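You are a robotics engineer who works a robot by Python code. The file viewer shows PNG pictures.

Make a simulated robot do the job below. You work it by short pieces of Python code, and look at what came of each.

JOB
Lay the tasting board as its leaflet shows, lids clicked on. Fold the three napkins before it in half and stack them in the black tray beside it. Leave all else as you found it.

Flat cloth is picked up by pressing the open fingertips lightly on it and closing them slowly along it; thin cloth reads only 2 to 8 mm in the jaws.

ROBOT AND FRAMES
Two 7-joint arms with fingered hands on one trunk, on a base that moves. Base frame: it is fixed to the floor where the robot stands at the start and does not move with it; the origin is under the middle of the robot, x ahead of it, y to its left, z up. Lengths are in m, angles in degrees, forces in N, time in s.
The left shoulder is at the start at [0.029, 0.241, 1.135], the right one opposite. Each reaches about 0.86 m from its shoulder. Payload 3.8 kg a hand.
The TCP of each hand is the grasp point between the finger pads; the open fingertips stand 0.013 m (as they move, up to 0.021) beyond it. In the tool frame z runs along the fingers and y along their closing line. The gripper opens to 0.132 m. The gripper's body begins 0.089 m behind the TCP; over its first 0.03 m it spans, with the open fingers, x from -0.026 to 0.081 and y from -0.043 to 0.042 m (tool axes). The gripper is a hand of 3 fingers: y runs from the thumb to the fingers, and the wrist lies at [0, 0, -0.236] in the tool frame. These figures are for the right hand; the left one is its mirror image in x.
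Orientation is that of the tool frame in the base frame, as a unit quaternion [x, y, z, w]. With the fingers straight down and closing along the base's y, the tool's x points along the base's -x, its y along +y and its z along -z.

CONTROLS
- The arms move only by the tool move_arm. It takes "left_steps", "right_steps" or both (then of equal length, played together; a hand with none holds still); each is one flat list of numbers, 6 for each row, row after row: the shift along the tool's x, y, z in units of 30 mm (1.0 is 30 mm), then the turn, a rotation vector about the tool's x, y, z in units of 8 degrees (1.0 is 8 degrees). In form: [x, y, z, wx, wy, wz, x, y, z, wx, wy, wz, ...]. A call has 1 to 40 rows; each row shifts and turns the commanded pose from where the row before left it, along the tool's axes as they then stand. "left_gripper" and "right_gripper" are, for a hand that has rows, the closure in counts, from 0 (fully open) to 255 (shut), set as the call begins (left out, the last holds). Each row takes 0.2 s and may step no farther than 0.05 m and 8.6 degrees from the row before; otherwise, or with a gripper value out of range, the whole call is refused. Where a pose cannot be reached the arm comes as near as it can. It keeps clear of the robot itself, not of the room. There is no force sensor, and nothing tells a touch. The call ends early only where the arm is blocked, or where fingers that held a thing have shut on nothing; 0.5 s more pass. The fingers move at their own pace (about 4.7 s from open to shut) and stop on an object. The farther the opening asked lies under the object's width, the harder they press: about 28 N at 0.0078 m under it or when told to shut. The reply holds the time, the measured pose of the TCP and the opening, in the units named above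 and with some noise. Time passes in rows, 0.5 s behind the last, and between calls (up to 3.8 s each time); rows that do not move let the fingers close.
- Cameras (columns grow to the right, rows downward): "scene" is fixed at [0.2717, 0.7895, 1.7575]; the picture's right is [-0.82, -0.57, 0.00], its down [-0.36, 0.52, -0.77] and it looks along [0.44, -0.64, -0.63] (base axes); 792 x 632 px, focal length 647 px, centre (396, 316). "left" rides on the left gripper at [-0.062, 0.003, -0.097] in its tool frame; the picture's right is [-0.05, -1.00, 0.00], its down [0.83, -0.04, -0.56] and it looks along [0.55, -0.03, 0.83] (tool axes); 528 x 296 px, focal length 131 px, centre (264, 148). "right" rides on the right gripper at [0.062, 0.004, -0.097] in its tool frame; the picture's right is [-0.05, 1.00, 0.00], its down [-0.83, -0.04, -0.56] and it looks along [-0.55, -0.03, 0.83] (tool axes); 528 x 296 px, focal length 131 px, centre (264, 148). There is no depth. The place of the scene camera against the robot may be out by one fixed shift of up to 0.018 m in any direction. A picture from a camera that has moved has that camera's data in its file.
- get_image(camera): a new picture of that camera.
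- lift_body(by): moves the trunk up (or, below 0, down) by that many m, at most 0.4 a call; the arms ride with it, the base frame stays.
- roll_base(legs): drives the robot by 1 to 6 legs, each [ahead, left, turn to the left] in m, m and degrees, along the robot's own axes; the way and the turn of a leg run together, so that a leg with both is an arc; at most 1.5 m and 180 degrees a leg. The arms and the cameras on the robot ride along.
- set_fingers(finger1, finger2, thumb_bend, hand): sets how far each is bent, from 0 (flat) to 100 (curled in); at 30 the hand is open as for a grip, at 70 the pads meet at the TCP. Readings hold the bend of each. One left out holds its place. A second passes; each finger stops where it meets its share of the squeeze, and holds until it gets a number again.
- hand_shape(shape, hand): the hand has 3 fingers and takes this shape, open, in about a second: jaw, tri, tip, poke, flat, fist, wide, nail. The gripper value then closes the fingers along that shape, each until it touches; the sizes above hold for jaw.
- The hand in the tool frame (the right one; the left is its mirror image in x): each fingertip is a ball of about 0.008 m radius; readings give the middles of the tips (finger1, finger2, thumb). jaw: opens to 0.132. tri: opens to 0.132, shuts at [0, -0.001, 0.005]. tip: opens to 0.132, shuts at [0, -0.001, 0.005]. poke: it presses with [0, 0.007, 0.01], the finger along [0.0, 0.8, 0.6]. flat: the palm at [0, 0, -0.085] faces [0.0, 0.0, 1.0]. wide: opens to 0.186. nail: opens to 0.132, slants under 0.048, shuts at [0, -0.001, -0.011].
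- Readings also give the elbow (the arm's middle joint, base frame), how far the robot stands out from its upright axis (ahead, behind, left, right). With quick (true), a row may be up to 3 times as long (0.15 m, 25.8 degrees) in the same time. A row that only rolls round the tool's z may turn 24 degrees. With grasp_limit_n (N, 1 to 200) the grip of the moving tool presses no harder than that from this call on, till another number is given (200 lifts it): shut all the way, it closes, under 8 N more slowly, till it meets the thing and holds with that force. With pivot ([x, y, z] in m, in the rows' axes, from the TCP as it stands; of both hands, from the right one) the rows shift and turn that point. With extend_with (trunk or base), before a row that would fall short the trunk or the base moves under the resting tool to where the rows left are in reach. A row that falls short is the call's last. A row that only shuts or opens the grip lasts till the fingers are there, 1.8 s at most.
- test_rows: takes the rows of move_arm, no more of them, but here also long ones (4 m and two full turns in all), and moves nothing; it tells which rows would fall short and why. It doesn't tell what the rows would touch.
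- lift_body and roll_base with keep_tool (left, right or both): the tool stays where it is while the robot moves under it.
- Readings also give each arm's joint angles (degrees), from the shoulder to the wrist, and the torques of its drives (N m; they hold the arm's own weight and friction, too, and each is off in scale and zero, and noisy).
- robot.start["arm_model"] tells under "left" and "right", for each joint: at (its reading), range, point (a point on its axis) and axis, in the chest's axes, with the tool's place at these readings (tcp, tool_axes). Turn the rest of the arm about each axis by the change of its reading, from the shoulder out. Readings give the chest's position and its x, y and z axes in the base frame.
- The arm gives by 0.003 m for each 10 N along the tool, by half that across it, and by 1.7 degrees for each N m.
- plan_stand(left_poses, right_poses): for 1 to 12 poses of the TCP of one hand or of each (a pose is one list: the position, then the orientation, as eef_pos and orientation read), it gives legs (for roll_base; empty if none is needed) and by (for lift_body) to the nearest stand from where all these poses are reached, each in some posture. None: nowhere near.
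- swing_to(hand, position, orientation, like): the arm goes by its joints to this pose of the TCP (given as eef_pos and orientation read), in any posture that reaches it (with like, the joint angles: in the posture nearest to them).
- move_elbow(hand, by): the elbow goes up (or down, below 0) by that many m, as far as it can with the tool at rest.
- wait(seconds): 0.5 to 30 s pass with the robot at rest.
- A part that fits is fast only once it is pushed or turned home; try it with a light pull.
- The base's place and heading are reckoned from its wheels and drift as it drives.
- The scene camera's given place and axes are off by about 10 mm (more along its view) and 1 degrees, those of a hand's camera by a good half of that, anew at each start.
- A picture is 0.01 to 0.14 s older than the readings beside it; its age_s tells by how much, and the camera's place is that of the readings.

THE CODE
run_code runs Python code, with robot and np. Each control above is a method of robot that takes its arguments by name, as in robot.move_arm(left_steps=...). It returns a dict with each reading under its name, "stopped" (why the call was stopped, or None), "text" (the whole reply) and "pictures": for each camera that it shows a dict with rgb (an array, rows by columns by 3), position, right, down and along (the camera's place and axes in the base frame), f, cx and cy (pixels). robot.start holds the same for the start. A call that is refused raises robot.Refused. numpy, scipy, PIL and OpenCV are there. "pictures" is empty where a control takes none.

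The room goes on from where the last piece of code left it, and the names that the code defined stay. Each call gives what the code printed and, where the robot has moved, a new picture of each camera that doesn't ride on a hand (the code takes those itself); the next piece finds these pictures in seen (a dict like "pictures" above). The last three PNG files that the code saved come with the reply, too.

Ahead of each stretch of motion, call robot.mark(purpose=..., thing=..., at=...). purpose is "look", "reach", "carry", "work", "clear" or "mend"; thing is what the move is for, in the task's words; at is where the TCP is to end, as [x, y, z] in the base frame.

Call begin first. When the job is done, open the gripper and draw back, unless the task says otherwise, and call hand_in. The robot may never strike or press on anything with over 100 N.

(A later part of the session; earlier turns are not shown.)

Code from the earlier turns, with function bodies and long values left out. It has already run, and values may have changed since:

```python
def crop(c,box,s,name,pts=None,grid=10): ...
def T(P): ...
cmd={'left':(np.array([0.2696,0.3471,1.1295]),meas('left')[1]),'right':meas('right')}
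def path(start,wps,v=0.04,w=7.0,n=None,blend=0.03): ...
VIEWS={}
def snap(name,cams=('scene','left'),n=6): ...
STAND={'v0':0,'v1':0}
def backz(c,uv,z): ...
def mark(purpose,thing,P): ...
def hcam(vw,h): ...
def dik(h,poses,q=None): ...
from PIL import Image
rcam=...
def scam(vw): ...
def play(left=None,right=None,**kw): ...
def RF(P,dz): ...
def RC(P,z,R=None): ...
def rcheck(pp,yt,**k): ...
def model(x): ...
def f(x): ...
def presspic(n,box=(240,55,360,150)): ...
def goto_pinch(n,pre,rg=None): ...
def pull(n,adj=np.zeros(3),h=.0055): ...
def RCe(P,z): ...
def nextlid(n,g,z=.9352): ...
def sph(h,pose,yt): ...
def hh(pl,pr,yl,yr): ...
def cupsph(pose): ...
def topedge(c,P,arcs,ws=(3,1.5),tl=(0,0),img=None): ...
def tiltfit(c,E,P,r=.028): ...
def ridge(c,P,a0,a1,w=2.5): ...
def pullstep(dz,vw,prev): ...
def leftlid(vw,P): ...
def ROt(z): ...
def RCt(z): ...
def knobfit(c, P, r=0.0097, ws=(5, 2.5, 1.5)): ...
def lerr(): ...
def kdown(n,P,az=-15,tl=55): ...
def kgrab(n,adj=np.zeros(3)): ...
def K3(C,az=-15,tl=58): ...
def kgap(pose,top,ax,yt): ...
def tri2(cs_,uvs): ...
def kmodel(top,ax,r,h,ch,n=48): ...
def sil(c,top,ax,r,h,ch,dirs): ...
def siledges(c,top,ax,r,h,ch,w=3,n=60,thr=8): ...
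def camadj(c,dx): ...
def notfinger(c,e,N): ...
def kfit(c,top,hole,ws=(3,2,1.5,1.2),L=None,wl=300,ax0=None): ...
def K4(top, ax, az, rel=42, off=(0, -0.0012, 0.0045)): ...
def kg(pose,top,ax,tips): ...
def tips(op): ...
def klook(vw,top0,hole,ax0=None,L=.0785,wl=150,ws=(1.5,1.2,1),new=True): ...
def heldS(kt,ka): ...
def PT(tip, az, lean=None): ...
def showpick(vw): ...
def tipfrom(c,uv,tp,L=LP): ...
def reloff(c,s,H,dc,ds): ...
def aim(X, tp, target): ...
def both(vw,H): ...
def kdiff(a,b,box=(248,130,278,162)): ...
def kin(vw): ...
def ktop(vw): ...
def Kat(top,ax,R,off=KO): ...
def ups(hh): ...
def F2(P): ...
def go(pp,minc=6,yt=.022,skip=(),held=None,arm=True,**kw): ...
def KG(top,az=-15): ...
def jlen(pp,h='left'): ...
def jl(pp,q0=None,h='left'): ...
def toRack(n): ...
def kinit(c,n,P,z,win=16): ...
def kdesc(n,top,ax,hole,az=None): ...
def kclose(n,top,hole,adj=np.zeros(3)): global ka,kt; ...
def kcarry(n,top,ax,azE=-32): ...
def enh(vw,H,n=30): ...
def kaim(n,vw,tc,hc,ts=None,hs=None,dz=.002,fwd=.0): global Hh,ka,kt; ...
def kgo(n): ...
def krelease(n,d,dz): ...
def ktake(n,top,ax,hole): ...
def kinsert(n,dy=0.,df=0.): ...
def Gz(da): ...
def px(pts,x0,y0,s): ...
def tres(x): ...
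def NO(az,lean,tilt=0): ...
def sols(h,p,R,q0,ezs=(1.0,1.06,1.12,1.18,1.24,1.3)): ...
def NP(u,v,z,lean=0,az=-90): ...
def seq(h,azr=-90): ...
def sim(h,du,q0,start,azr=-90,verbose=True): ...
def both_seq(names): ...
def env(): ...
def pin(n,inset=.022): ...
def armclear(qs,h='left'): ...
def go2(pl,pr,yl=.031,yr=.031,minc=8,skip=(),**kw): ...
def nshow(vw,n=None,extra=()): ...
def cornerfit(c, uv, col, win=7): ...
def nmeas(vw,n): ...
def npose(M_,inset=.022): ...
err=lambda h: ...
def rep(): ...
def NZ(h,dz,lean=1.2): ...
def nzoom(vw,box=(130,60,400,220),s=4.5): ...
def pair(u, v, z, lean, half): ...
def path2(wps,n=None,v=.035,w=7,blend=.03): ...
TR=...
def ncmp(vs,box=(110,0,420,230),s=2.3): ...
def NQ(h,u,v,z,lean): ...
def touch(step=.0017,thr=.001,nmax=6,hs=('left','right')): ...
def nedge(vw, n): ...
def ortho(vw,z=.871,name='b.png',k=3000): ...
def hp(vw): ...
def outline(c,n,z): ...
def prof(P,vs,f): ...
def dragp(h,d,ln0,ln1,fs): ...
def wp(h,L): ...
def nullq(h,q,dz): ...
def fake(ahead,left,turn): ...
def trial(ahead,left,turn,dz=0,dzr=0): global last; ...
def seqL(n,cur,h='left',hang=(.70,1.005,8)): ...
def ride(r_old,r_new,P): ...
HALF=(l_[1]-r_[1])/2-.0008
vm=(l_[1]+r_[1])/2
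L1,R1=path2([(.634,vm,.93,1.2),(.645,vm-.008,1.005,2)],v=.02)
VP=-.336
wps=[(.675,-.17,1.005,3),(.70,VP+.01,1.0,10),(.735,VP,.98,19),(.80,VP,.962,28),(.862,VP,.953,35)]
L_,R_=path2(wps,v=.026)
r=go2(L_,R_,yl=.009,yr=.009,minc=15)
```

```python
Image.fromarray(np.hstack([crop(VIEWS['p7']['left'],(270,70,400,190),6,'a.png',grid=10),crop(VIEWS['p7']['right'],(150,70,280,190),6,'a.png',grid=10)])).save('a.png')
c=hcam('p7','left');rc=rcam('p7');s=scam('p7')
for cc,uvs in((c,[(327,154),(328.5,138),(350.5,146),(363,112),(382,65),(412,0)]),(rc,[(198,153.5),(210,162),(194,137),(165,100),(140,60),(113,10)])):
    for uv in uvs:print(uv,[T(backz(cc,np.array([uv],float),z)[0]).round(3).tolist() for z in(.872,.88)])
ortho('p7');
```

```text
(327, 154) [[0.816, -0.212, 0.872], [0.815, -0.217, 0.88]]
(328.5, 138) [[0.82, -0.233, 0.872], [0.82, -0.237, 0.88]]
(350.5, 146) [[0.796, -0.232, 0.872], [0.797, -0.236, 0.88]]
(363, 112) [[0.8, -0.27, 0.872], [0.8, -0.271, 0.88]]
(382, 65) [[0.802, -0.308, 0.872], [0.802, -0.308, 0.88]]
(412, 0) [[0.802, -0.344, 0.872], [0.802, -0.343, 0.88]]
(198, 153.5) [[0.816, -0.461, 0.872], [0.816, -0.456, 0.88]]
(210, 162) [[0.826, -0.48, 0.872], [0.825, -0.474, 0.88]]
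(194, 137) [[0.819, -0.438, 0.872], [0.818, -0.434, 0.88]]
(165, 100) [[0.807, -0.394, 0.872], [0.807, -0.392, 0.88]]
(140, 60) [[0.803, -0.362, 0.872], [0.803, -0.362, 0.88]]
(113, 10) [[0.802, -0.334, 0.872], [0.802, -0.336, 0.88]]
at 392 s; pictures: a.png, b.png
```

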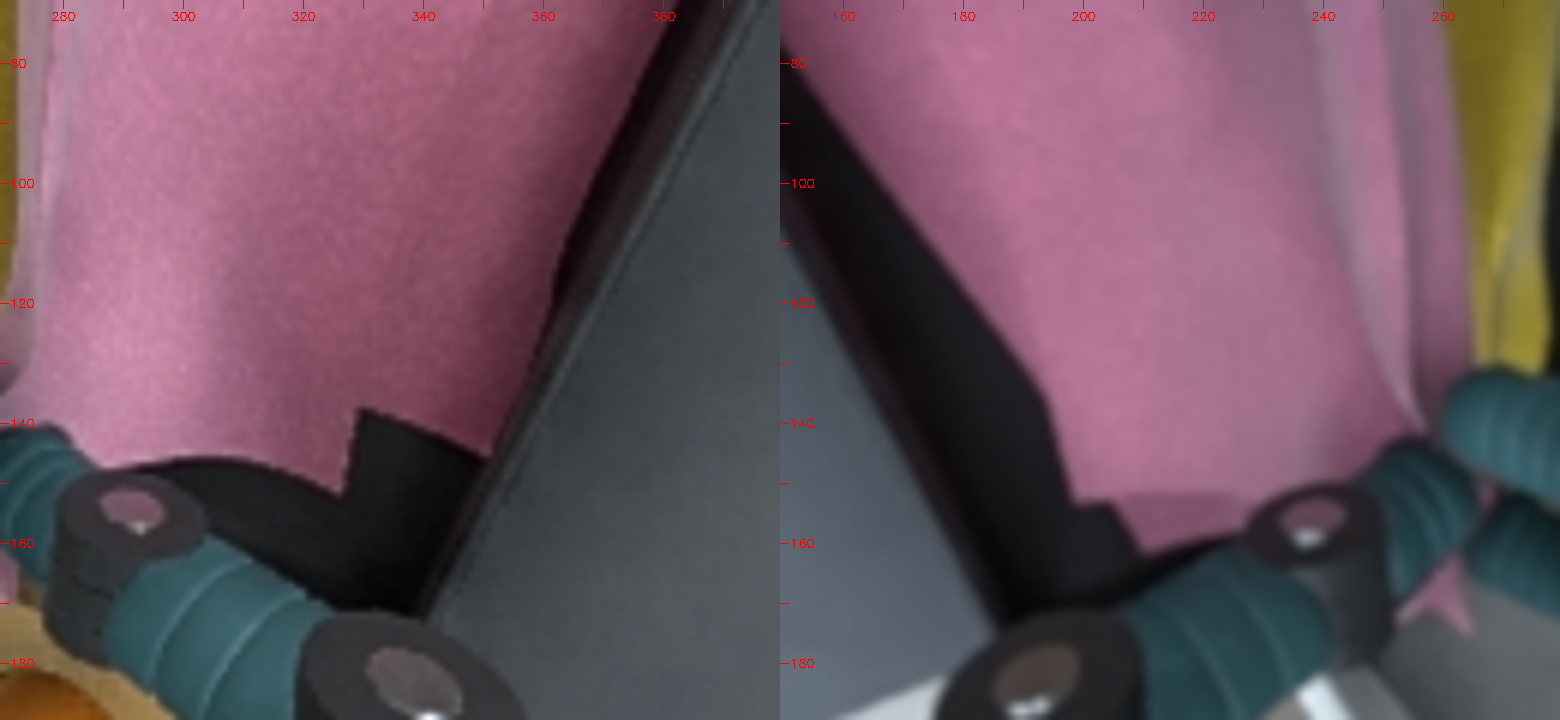

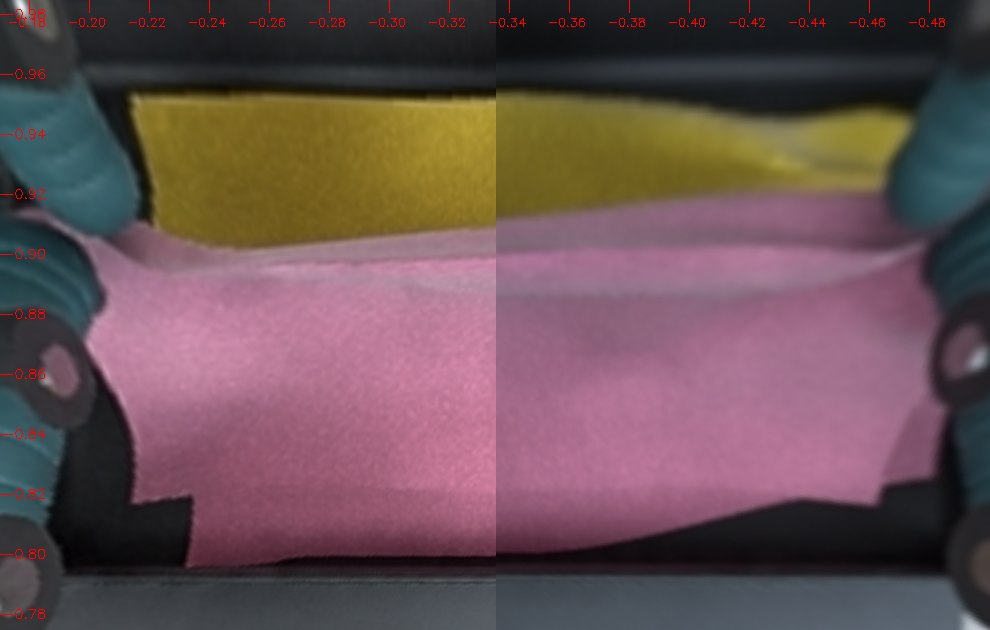

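```python
vl=VP+HALF;vr=VP-HALF
L_=path(cmd['left'],[NQ('left',.895,vl-.0005,.939,38),NQ('left',.915,vl-.001,.920,40)],v=.014)
R_=path(cmd['right'],[NQ('right',.880,vr+.0005,.935,38),NQ('right',.892,vr+.001,.919,40)],n=len(L_))
r=go2(L_,R_,yl=.009,yr=.009,minc=8);print(r['stopped'])
snap('p8',('scene','left','right'),n=6);STAND['p8']=1
ortho('p8');nshow('p8',extra=TR)
```

```text
pred q [ 120.    3.  -91.   55. -116.   68.  -96.] elbow [0.643 0.027 1.159]
  clear 7 rows [(25, 'shelf', 1), (33, 'trayF', 7), (37, 'trayL', 7)]
  pred q [ 69.  95. -57. 115.  58. -51.  59.] elbow [ 0.505 -0.61   1.167]
  clear 7 rows [(31, 'trayN', 7), (32, 'trayR', 7), (54, 'trayF', 7)]
  hand-hand 22 
  L {'n': 7, 'sum': 42, 'mx': 2, 'lim': 25, 'q': [120, 3, -91, 55, -116, 68, -96], 'ez': (1.159, 1.189), 'el': [0.64, 0.03, 1.16]} 
  R {'n': 7, 'sum': 38, 'mx': 2, 'lim': 27, 'q': [69, 95, -58, 114, 58, -50, 58], 'ez': (1.163, 1.187), 'el': [0.51, -0.61, 1.16]}
t 393.7 stopped: None
left uvz [ 0.9145 -0.2409  0.9206] err mm [-1.  -0.3  1.2] deg 0.20 open 0.0 bend [72.0, 72.0, 68.0] 
   q [120.2, 3.0, -91.2, 55.8, -116.2, 68.4, -95.6] elbow [0.643 0.027 1.16 ]
right uvz [ 0.8953 -0.4329  0.9152] err mm [0.3 3.6 0.2] deg 0.29 open 0.0022 bend [71.0, 71.0, 71.0] 
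   q [69.1, 94.0, -57.0, 113.7, 58.6, -51.0, 58.1] elbow [ 0.51  -0.609  1.161]
None
at 394 s; pictures: scene, b.png, a.png
```

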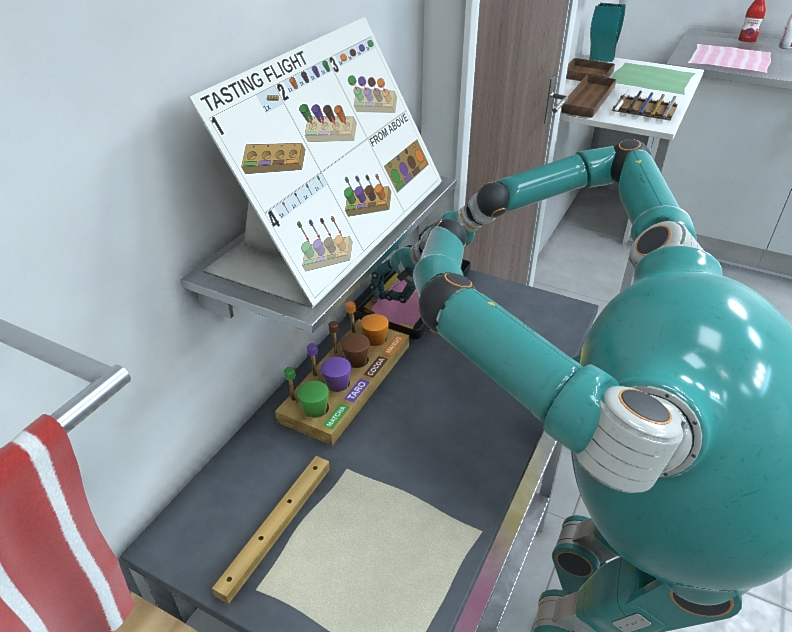

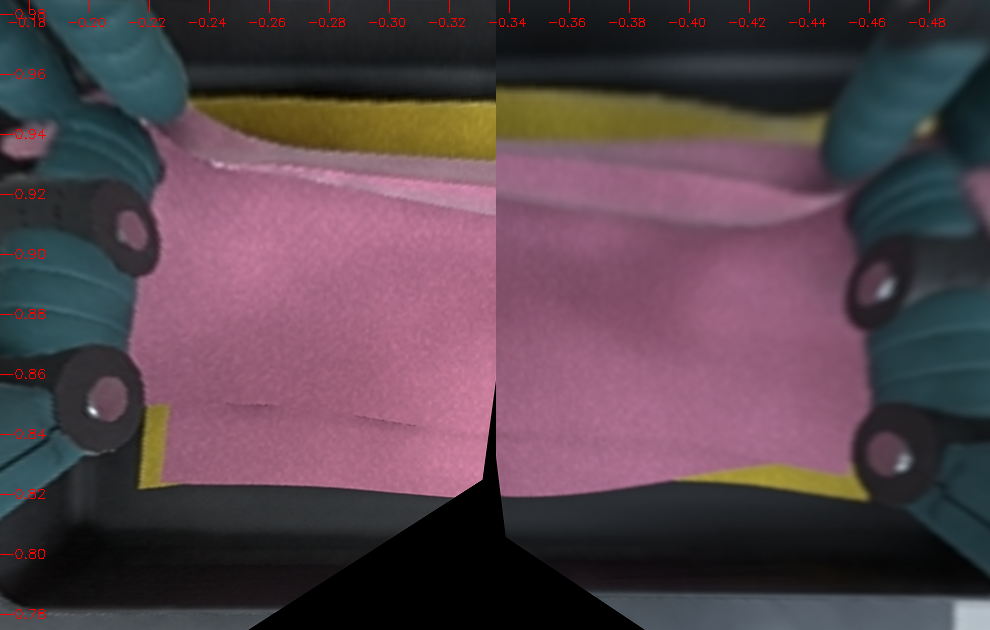

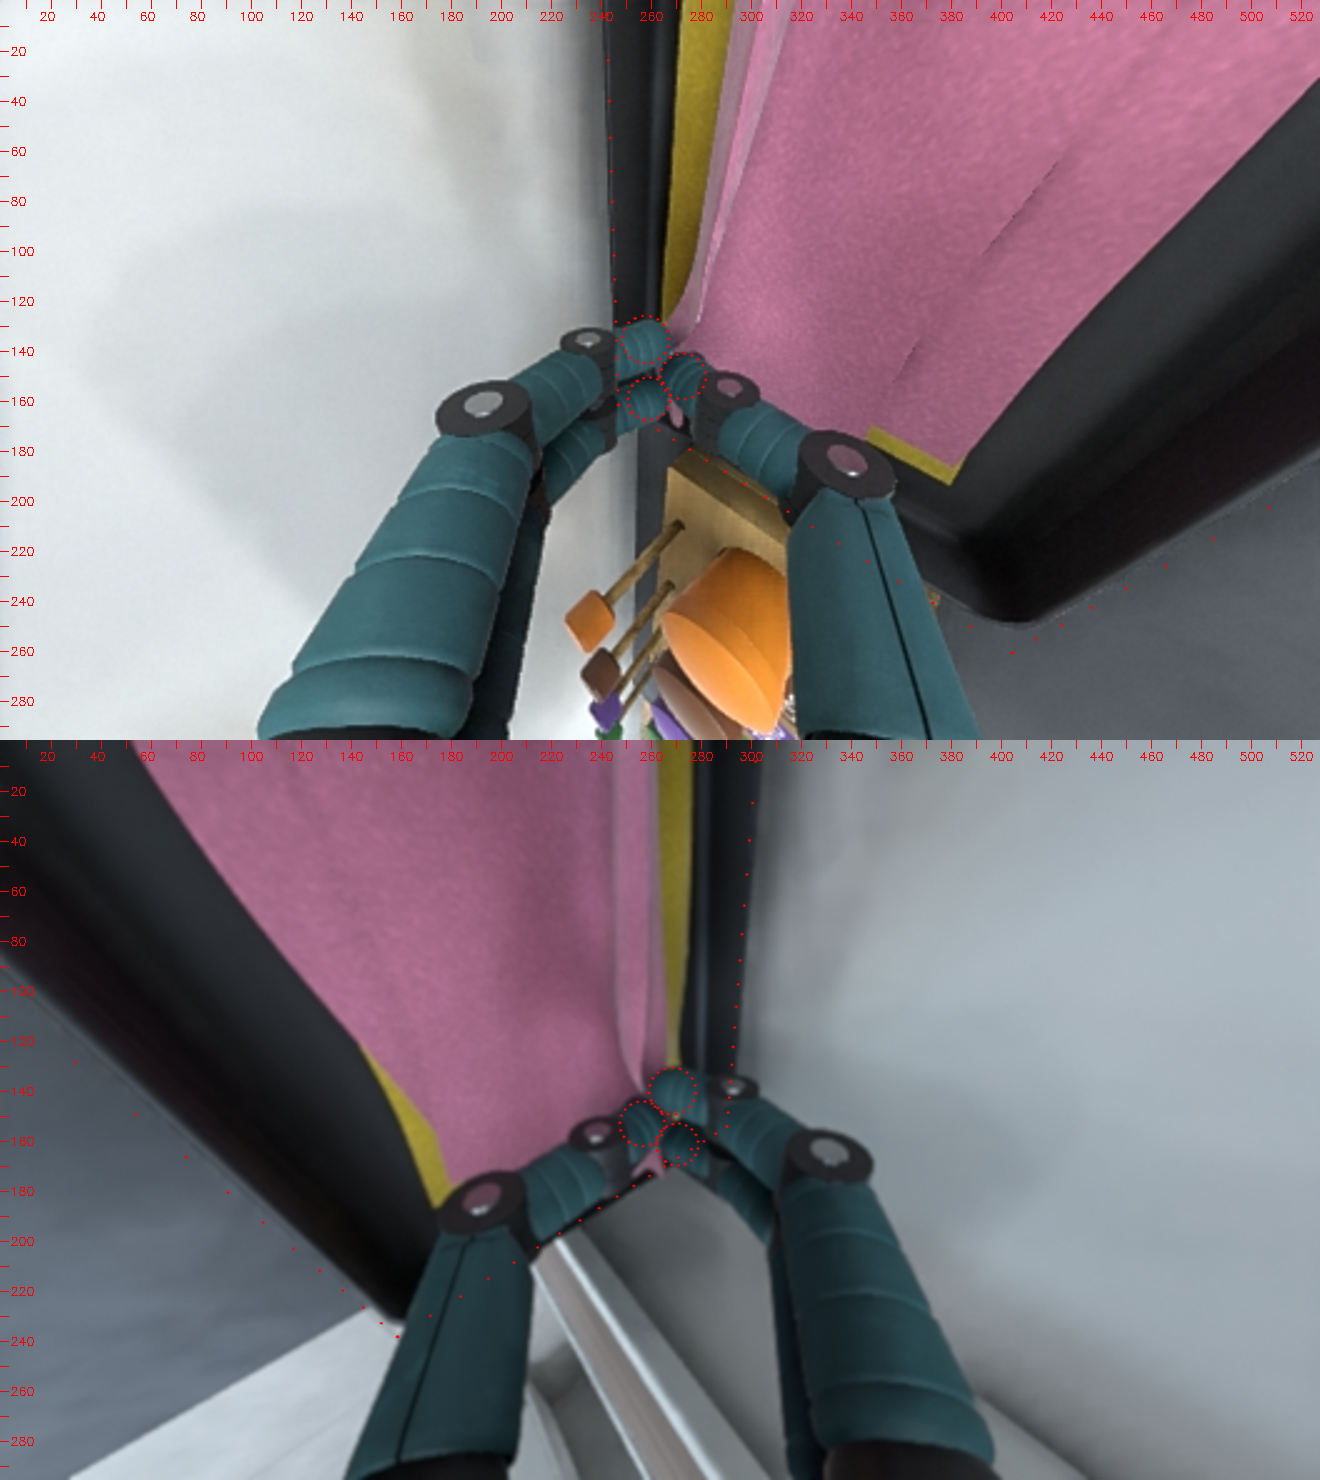

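```python
L_=path(cmd['left'],[NQ('left',.885,vl,.950,36),NQ('left',.842,vl,.966,30)],v=.016)
R_=path(cmd['right'],[NQ('right',.873,vr+.001,.942,36),NQ('right',.845,vr+.001,.953,30)],n=len(L_))
mark('mend','pink napkin',L_[-1][0])
r=go2(L_,R_,yl=.009,yr=.009,minc=8);print(r['stopped'])
snap('p9',('scene','left','right'),n=6);STAND['p9']=1
ortho('p9');nshow('p9',extra=TR)
```

```text
pred q [ 125.    9.  -84.   68. -105.   79.  -95.] elbow [0.647 0.048 1.2  ]
  clear 8 rows [(6, 'shelf', 8), (36, 'trayF', 1), (38, 'trayL', 1)]
  pred q [ 74. 101. -55. 118.  77. -61.  50.] elbow [ 0.487 -0.613  1.194]
  clear 8 rows [(32, 'trayN', 1), (33, 'trayR', 1), (56, 'trayF', 1)]
  hand-hand 22 
  L {'n': 8, 'sum': 52, 'mx': 2, 'lim': 26, 'q': [125, 9, -84, 68, -105, 79, -95], 'ez': (1.163, 1.2), 'el': [0.65, 0.05, 1.2]} 
  R {'n': 8, 'sum': 52, 'mx': 2, 'lim': 27, 'q': [74, 100, -55, 117, 76, -61, 49], 'ez': (1.165, 1.191), 'el': [0.49, -0.61, 1.19]}
Traceback (most recent call last):
  File "code283", line 5, in <module>
    r=go2(L_,R_,yl=.009,yr=.009,minc=8);print(r['stopped'])
  File "code235", line 8, in go2
    assert min(a,b)>=minc and h_>15,'too close'
           ^^^^^^^^^^^^^^^^^^^^^^^^
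AssertionError: too close
at 394 s; pictures: none, as the robot has not moved
```

```python
L_=path(cmd['left'],[NQ('left',.885,vl,.950,39),NQ('left',.840,vl,.966,36)],v=.016)
R_=path(cmd['right'],[NQ('right',.873,vr+.001,.942,38),NQ('right',.843,vr+.001,.953,34)],n=len(L_))
mark('mend','pink napkin',L_[-1][0])
r=go2(L_,R_,yl=.009,yr=.009,minc=12);print(r['stopped'])
snap('p9',('scene','left','right'),n=6);STAND['p9']=1
ortho('p9');nshow('p9',extra=TR)
```

```text
pred q [ 126.    9.  -87.   74. -111.   78.  -88.] elbow [0.647 0.05  1.204]
  clear 8 rows [(29, 'shelf', 5), (36, 'trayF', 1), (38, 'trayL', 1)]
  pred q [ 72. 103. -55. 121.  72. -56.  54.] elbow [ 0.476 -0.615  1.2  ]
  clear 8 rows [(32, 'trayN', 1), (33, 'trayR', 1), (56, 'trayF', 1)]
  hand-hand 22 
  L {'n': 8, 'sum': 57, 'mx': 2, 'lim': 26, 'q': [126, 9, -87, 74, -111, 78, -88], 'ez': (1.163, 1.204), 'el': [0.65, 0.05, 1.2]} 
  R {'n': 8, 'sum': 42, 'mx': 2, 'lim': 23, 'q': [72, 102, -55, 120, 71, -56, 54], 'ez': (1.165, 1.197), 'el': [0.48, -0.61, 1.2]}
t 395.7 stopped: None
left uvz [ 0.8394 -0.2399  0.9666] err mm [-1.1 -0.2  1.2] deg 0.45 open 0.0 bend [72.0, 72.0, 68.0] 
   q [126.0, 9.7, -86.9, 74.8, -111.1, 78.1, -87.0] elbow [0.647 0.051 1.206]
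right uvz [ 0.8465 -0.4328  0.9497] err mm [0.5 3.7 0.7] deg 0.51 open 0.0022 bend [71.0, 71.0, 71.0] 
   q [71.2, 101.8, -54.2, 120.5, 71.6, -56.1, 53.8] elbow [ 0.48  -0.614  1.196]
None
at 396 s; pictures: scene, b.png, a.png
```

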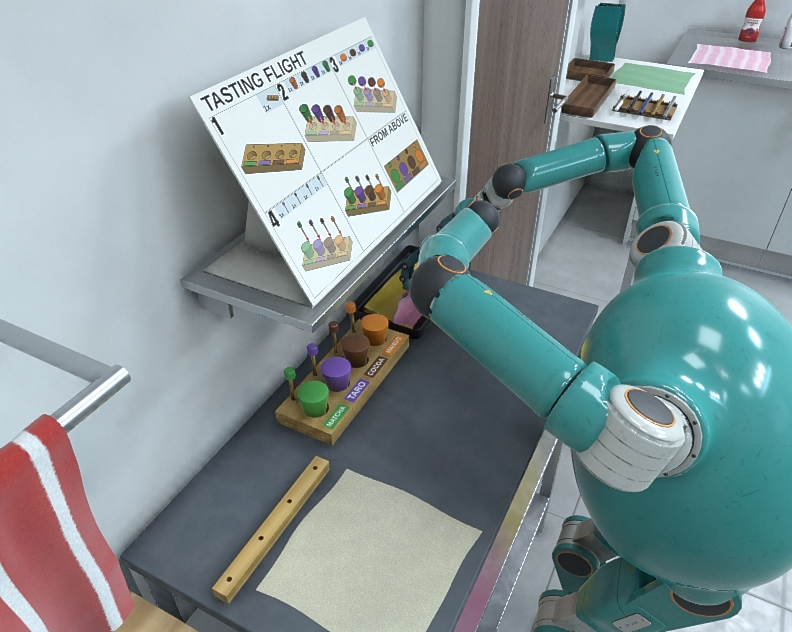

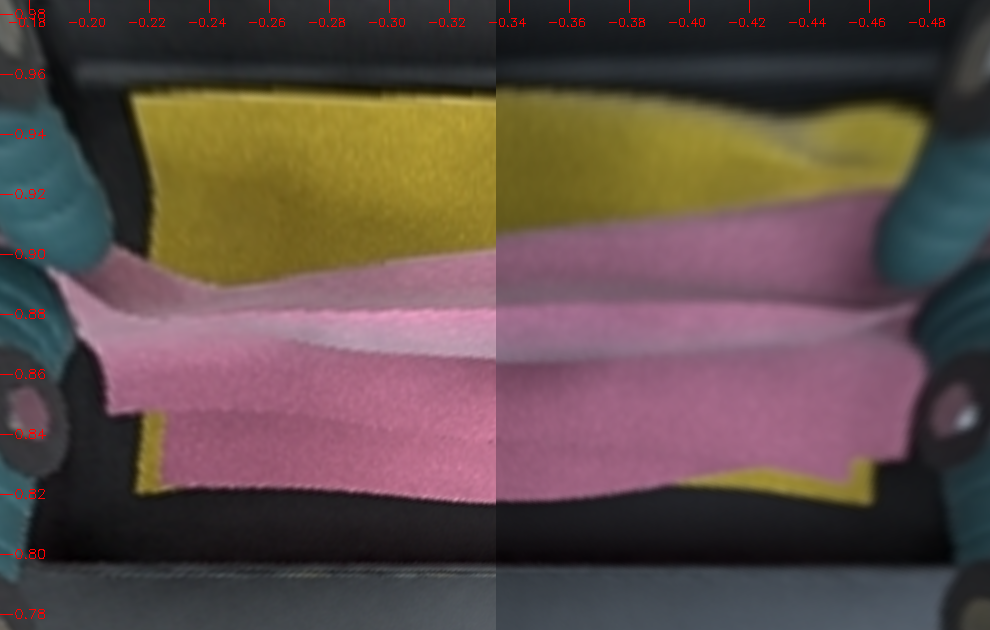

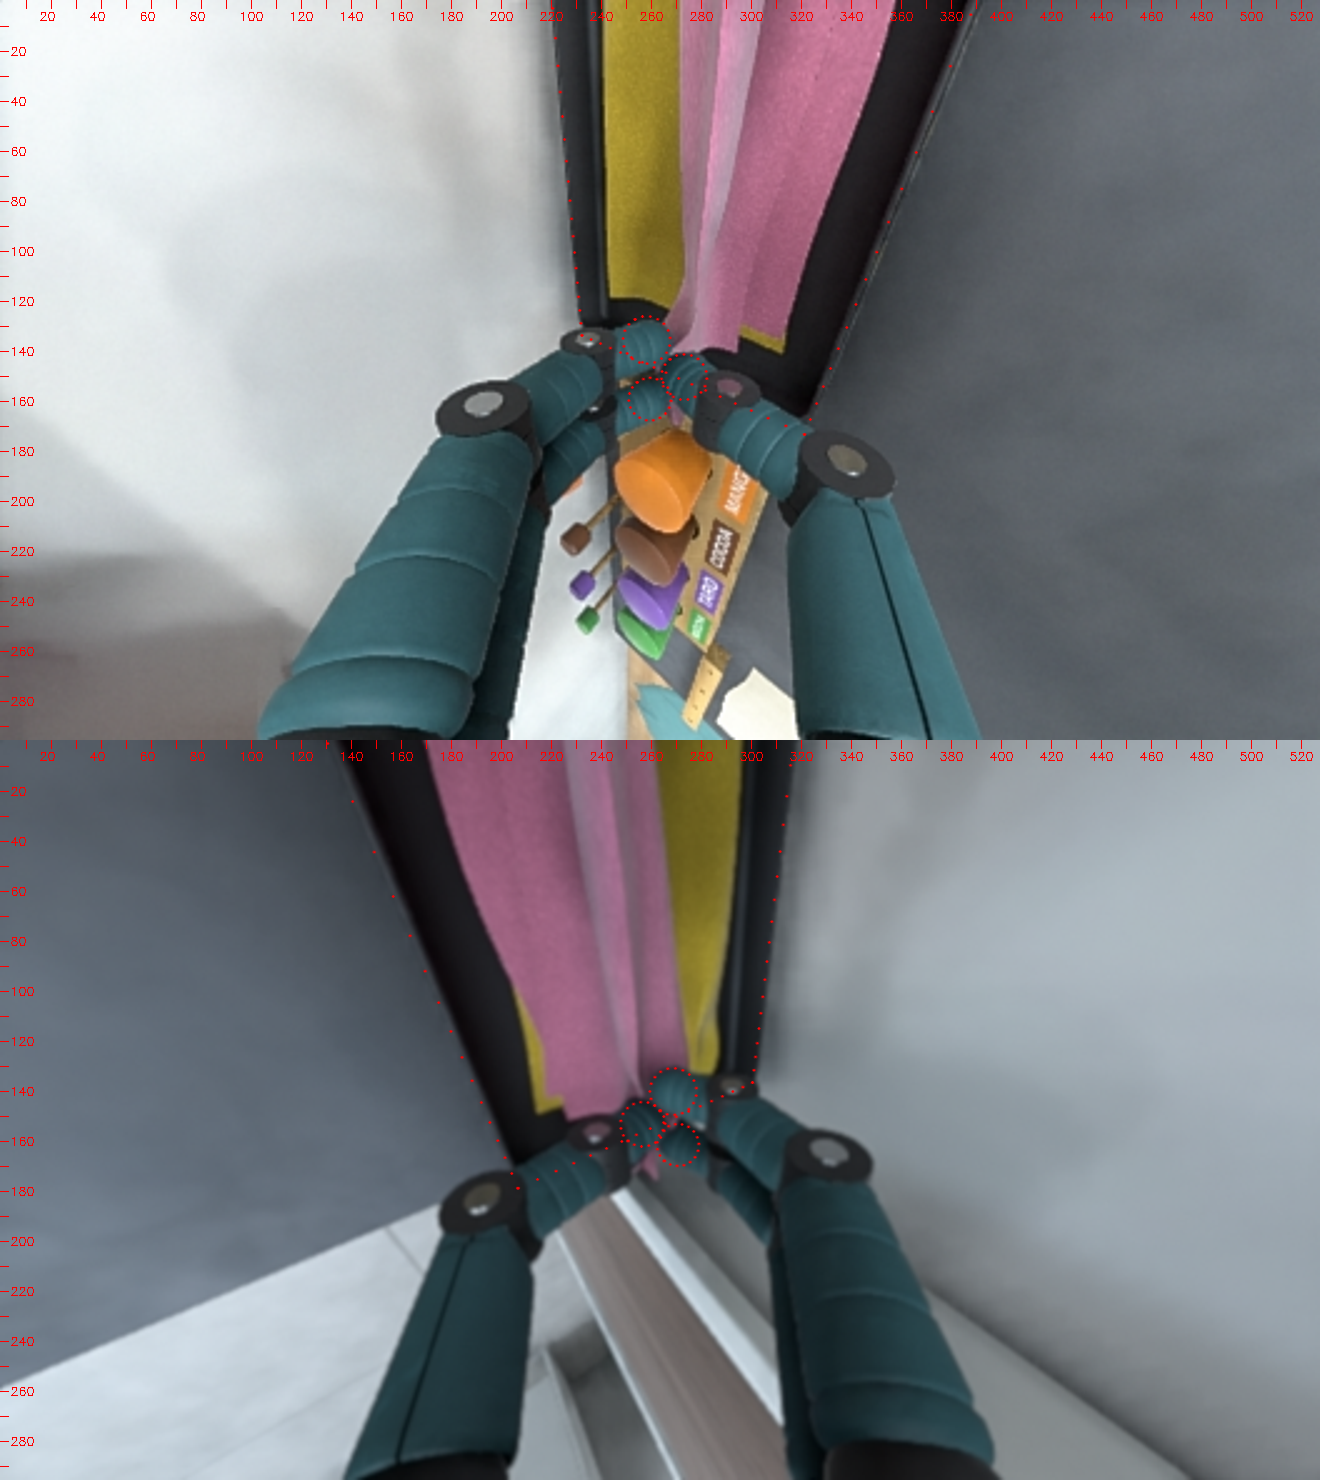

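```python
L_=path(cmd['left'],[NQ('left',.832,vl-.003,.972,34),NQ('left',.818,vl-.012,.972,32)],v=.008,blend=.006)
R_=path(cmd['right'],[NQ('right',.837,vr-.002,.966,33),NQ('right',.824,vr-.011,.970,32)],n=len(L_),blend=.006)
mark('mend','pink napkin',L_[-1][0])
r=go2(L_,R_,yl=.009,yr=.009,minc=12);print(r['stopped'])
snap('p10',('scene','left','right'),n=6);STAND['p10']=1
ortho('p10');nshow('p10',extra=TR)
```

```text
pred q [ 127.    8.  -84.   72. -106.   80.  -89.] elbow [0.642 0.041 1.208]
  clear 5 rows [(27, 'shelf', 2), (60, 'trayN', 5), (70, 'trayL', 1)]
  pred q [ 72. 108. -53. 123.  79. -57.  50.] elbow [ 0.455 -0.617  1.218]
  clear 5 rows [(51, 'trayN', 1), (57, 'trayR', 1), (114, 'trayF', 1)]
  hand-hand 21 
  L {'n': 5, 'sum': 16, 'mx': 1, 'lim': 30, 'q': [127, 8, -84, 72, -106, 80, -89], 'ez': (1.206, 1.208), 'el': [0.64, 0.04, 1.21]} 
  R {'n': 5, 'sum': 20, 'mx': 1, 'lim': 22, 'q': [72, 107, -54, 122, 78, -57, 50], 'ez': (1.198, 1.215), 'el': [0.46, -0.62, 1.21]}
t 397.1 stopped: None
left uvz [ 0.817  -0.2517  0.9723] err mm [-1.5 -0.   0.9] deg 0.34 open 0.0 bend [72.0, 72.0, 68.0] 
   q [127.0, 8.0, -84.4, 73.1, -106.6, 80.5, -88.5] elbow [0.642 0.041 1.209]
right uvz [ 0.8271 -0.4452  0.9663] err mm [0.1 3.3 0.3] deg 0.62 open 0.0022 bend [71.0, 71.0, 71.0] 
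   q [71.6, 106.7, -53.2, 121.7, 78.5, -56.3, 49.7] elbow [ 0.46  -0.617  1.214]
None
at 397 s; pictures: scene, b.png, a.png
```

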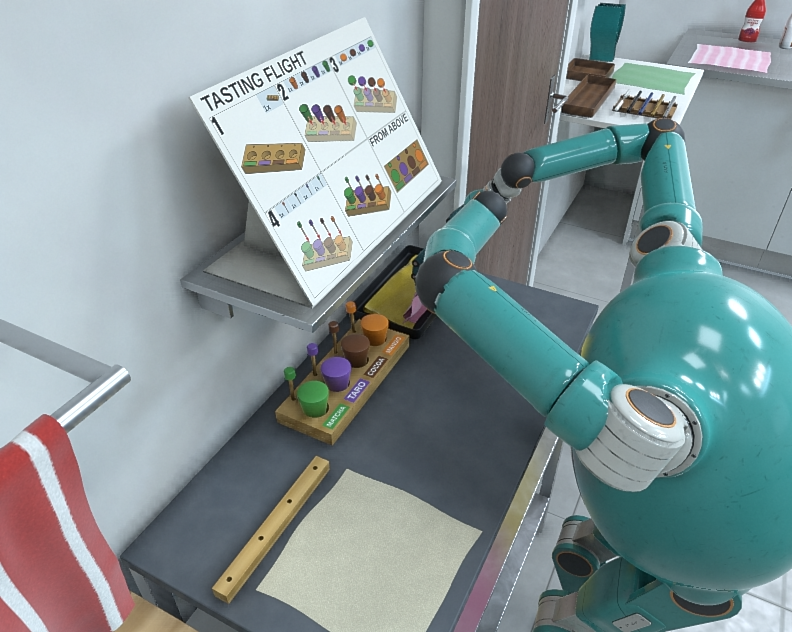

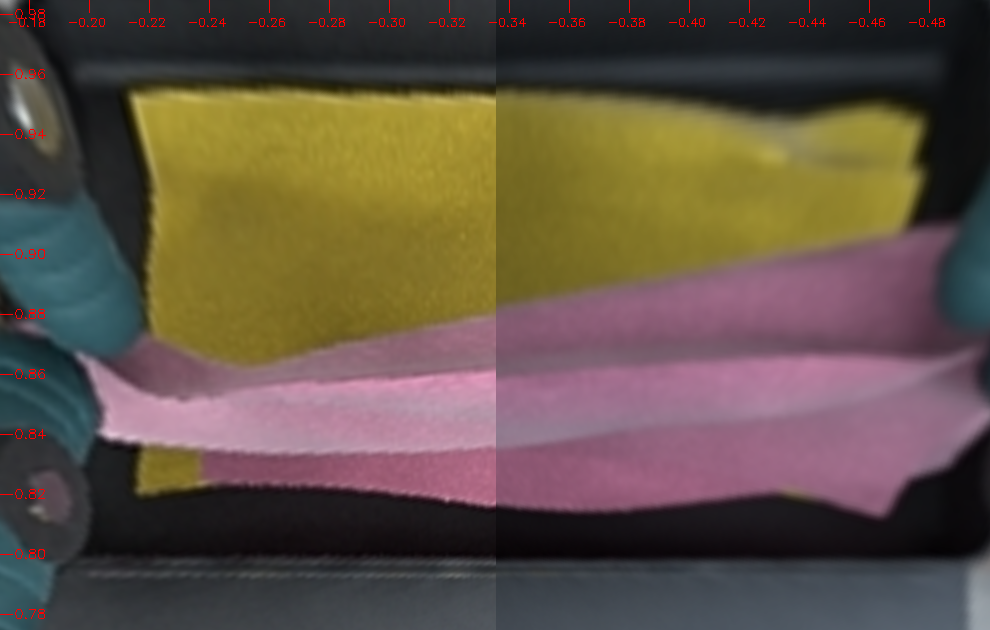

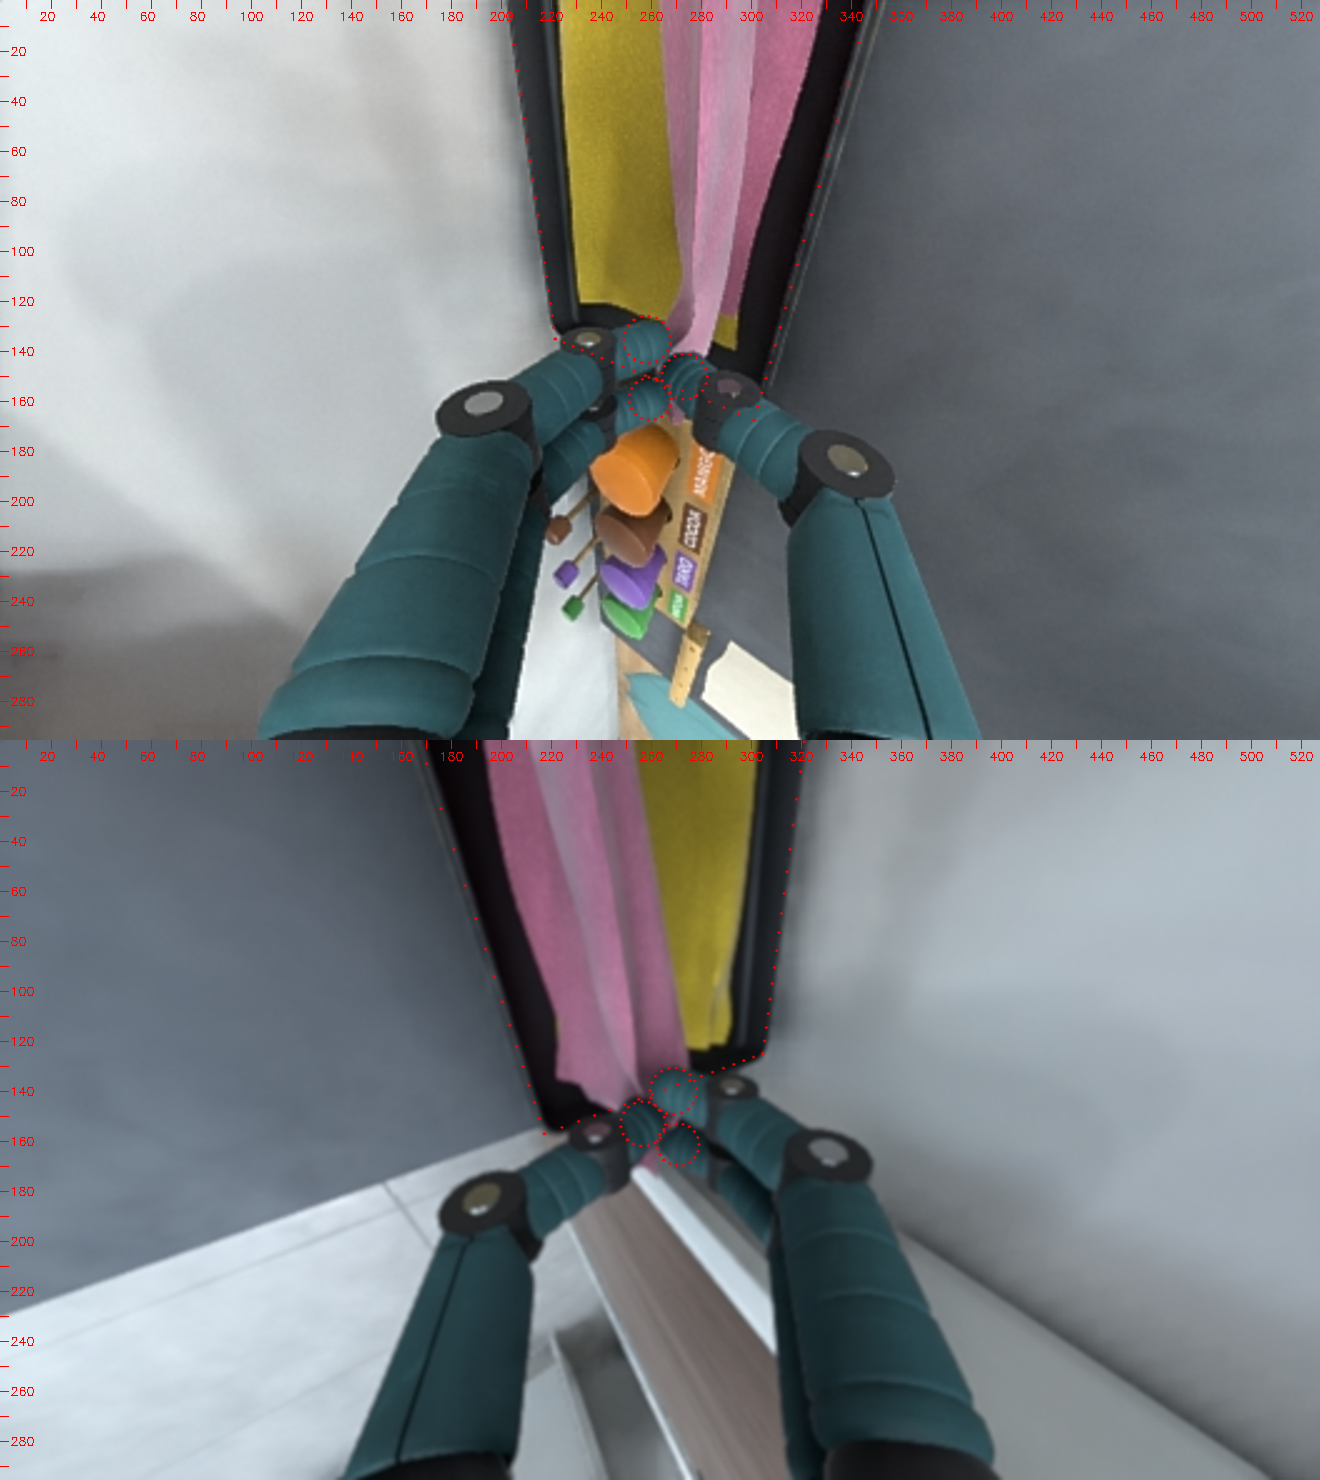

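```python
snap('p10',('scene','left','right'),n=14)
s=scam('p10');crop(s,(385,280,445,340),15,'b.png')
def gam(im,g=.7):return (255*(im/255.)**g).astype(np.uint8)
Image.fromarray(np.hstack([gam(crop(VIEWS['p10']['left'],(255,60,335,175),9,'a.png',grid=10)),gam(crop(VIEWS['p10']['right'],(195,60,275,175),9,'a.png',grid=10))])).save('a.png')
print(T(hcam('p10','left')['position']),T(rcam('p10')['position']))
```

```text
[ 0.7683 -0.3165  1.0525] [ 0.7769 -0.3747  1.0513]
at 397 s; pictures: b.png, a.png
```

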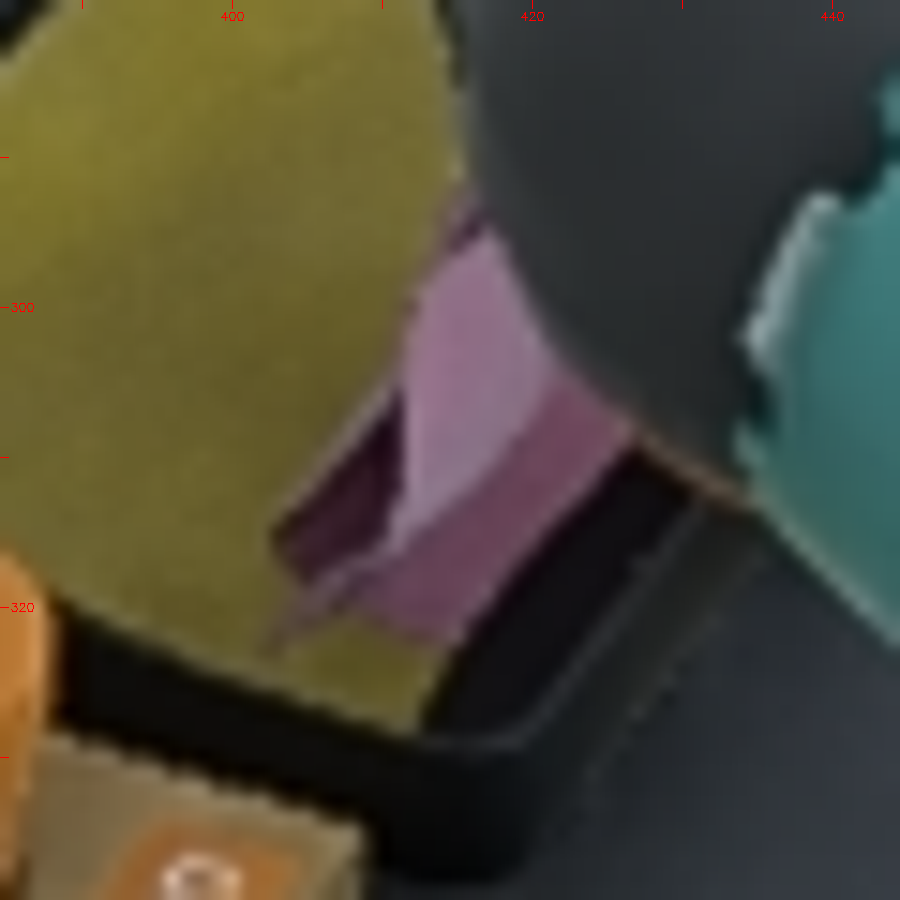

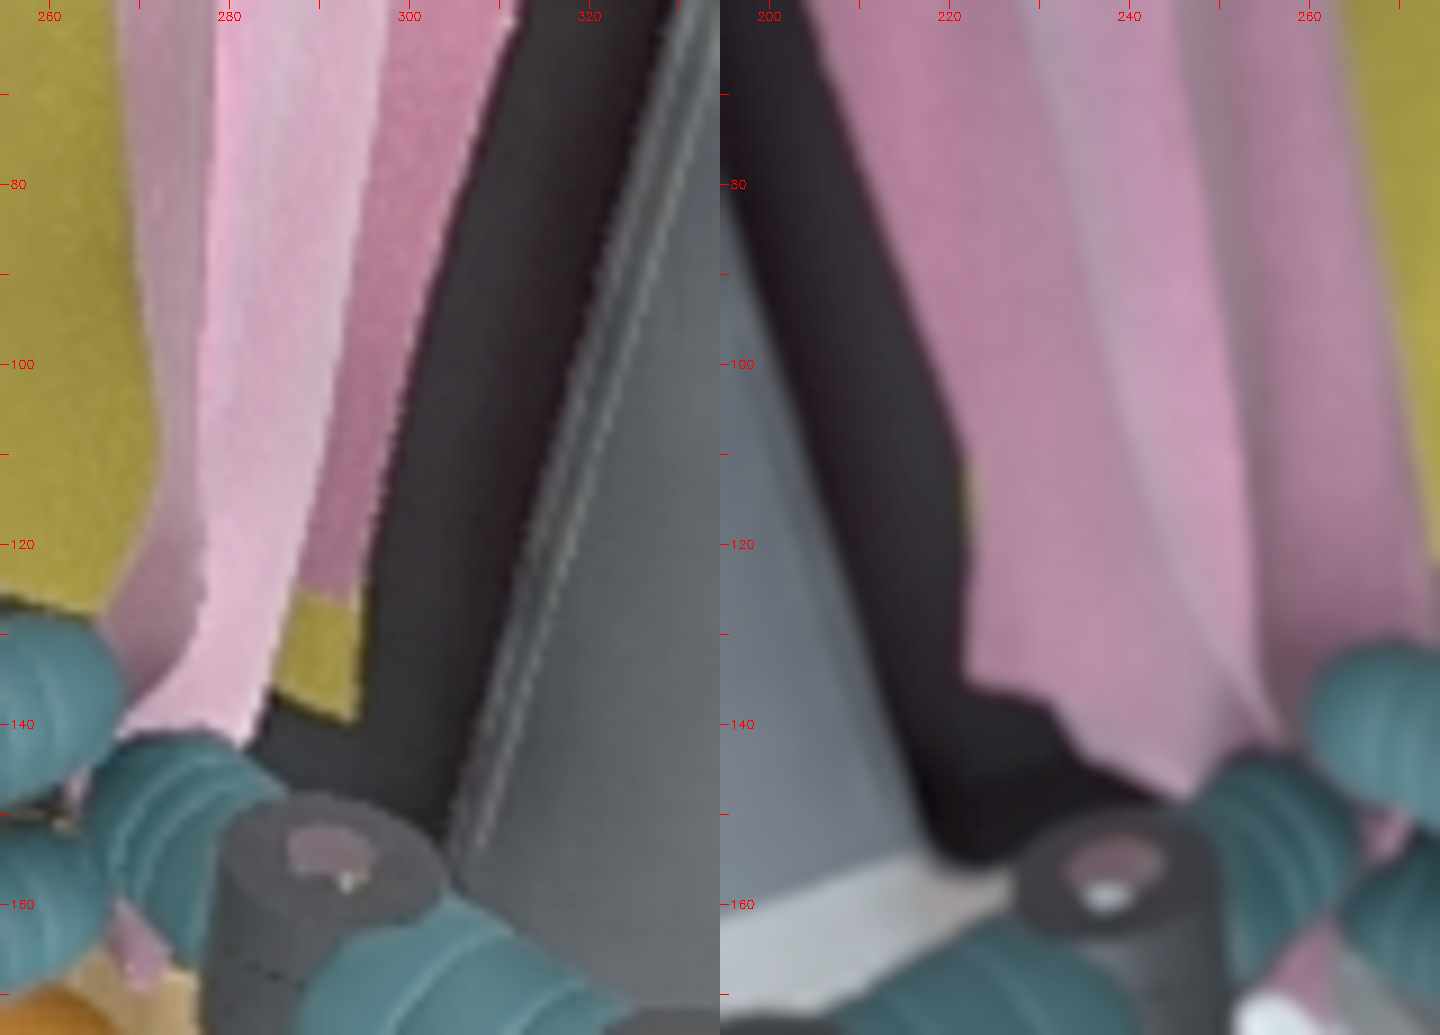

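```python
for uv in[(402.5,323),(414.5,322.5),(412,327.8),(405.5,318.5)]:print(uv,T(backz(s,np.array([uv],float),.873)[0]).round(3))
L_=path(cmd['left'],[NQ('left',.816,vl-.008,.983,31),NQ('left',.811,vl+.001,.984,30)],v=.008,blend=.006)
R_=path(cmd['right'],[NQ('right',.826,vr-.007,.972,32),NQ('right',.826,vr+.002,.972,32)],n=len(L_),blend=.006)
mark('mend','pink napkin',L_[-1][0])
r=go2(L_,R_,yl=.009,yr=.009,minc=12);print(r['stopped'])
snap('p11',('scene','left','right'),n=10);STAND['p11']=1
ortho('p11');crop(scam('p11'),(385,280,445,340),15,'a.png');
```

```text
(402.5, 323) [ 0.846 -0.22   0.873]
(414.5, 322.5) [ 0.824 -0.234  0.873]
(412, 327.8) [ 0.82  -0.215  0.873]
(405.5, 318.5) [ 0.848 -0.237  0.873]
  pred q [ 127.   11.  -83.   76. -104.   82.  -90.] elbow [0.645 0.055 1.217]
  clear 5 rows [(22, 'shelf', 5), (61, 'trayN', 1), (82, 'trayL', 1)]
  pred q [ 73. 106. -52. 123.  77. -59.  52.] elbow [ 0.465 -0.616  1.212]
  clear 5 rows [(60, 'trayN', 1), (64, 'trayR', 1), (133, 'wall', 3)]
  hand-hand 21 
  L {'n': 5, 'sum': 14, 'mx': 1, 'lim': 31, 'q': [127, 11, -83, 76, -104, 82, -90], 'ez': (1.21, 1.217), 'el': [0.65, 0.06, 1.22]} 
  R {'n': 5, 'sum': 11, 'mx': 0, 'lim': 21, 'q': [73, 105, -53, 122, 77, -59, 52], 'ez': (1.208, 1.213), 'el': [0.47, -0.62, 1.21]}
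t 398.4 stopped: None
left uvz [ 0.8105 -0.239   0.9842] err mm [-1.  -0.3  0.8] deg 0.41 open 0.0 bend [72.0, 72.0, 68.0] 
   q [127.4, 10.9, -83.0, 76.1, -104.3, 81.9, -89.3] elbow [0.646 0.055 1.218]
right uvz [ 0.8293 -0.4315  0.9685] err mm [0.3 4.  0.5] deg 0.62 open 0.0022 bend [71.0, 71.0, 71.0] 
   q [72.6, 104.6, -52.3, 122.3, 77.2, -58.9, 51.7] elbow [ 0.469 -0.615  1.208]
None
at 399 s; pictures: scene, b.png, a.png
```

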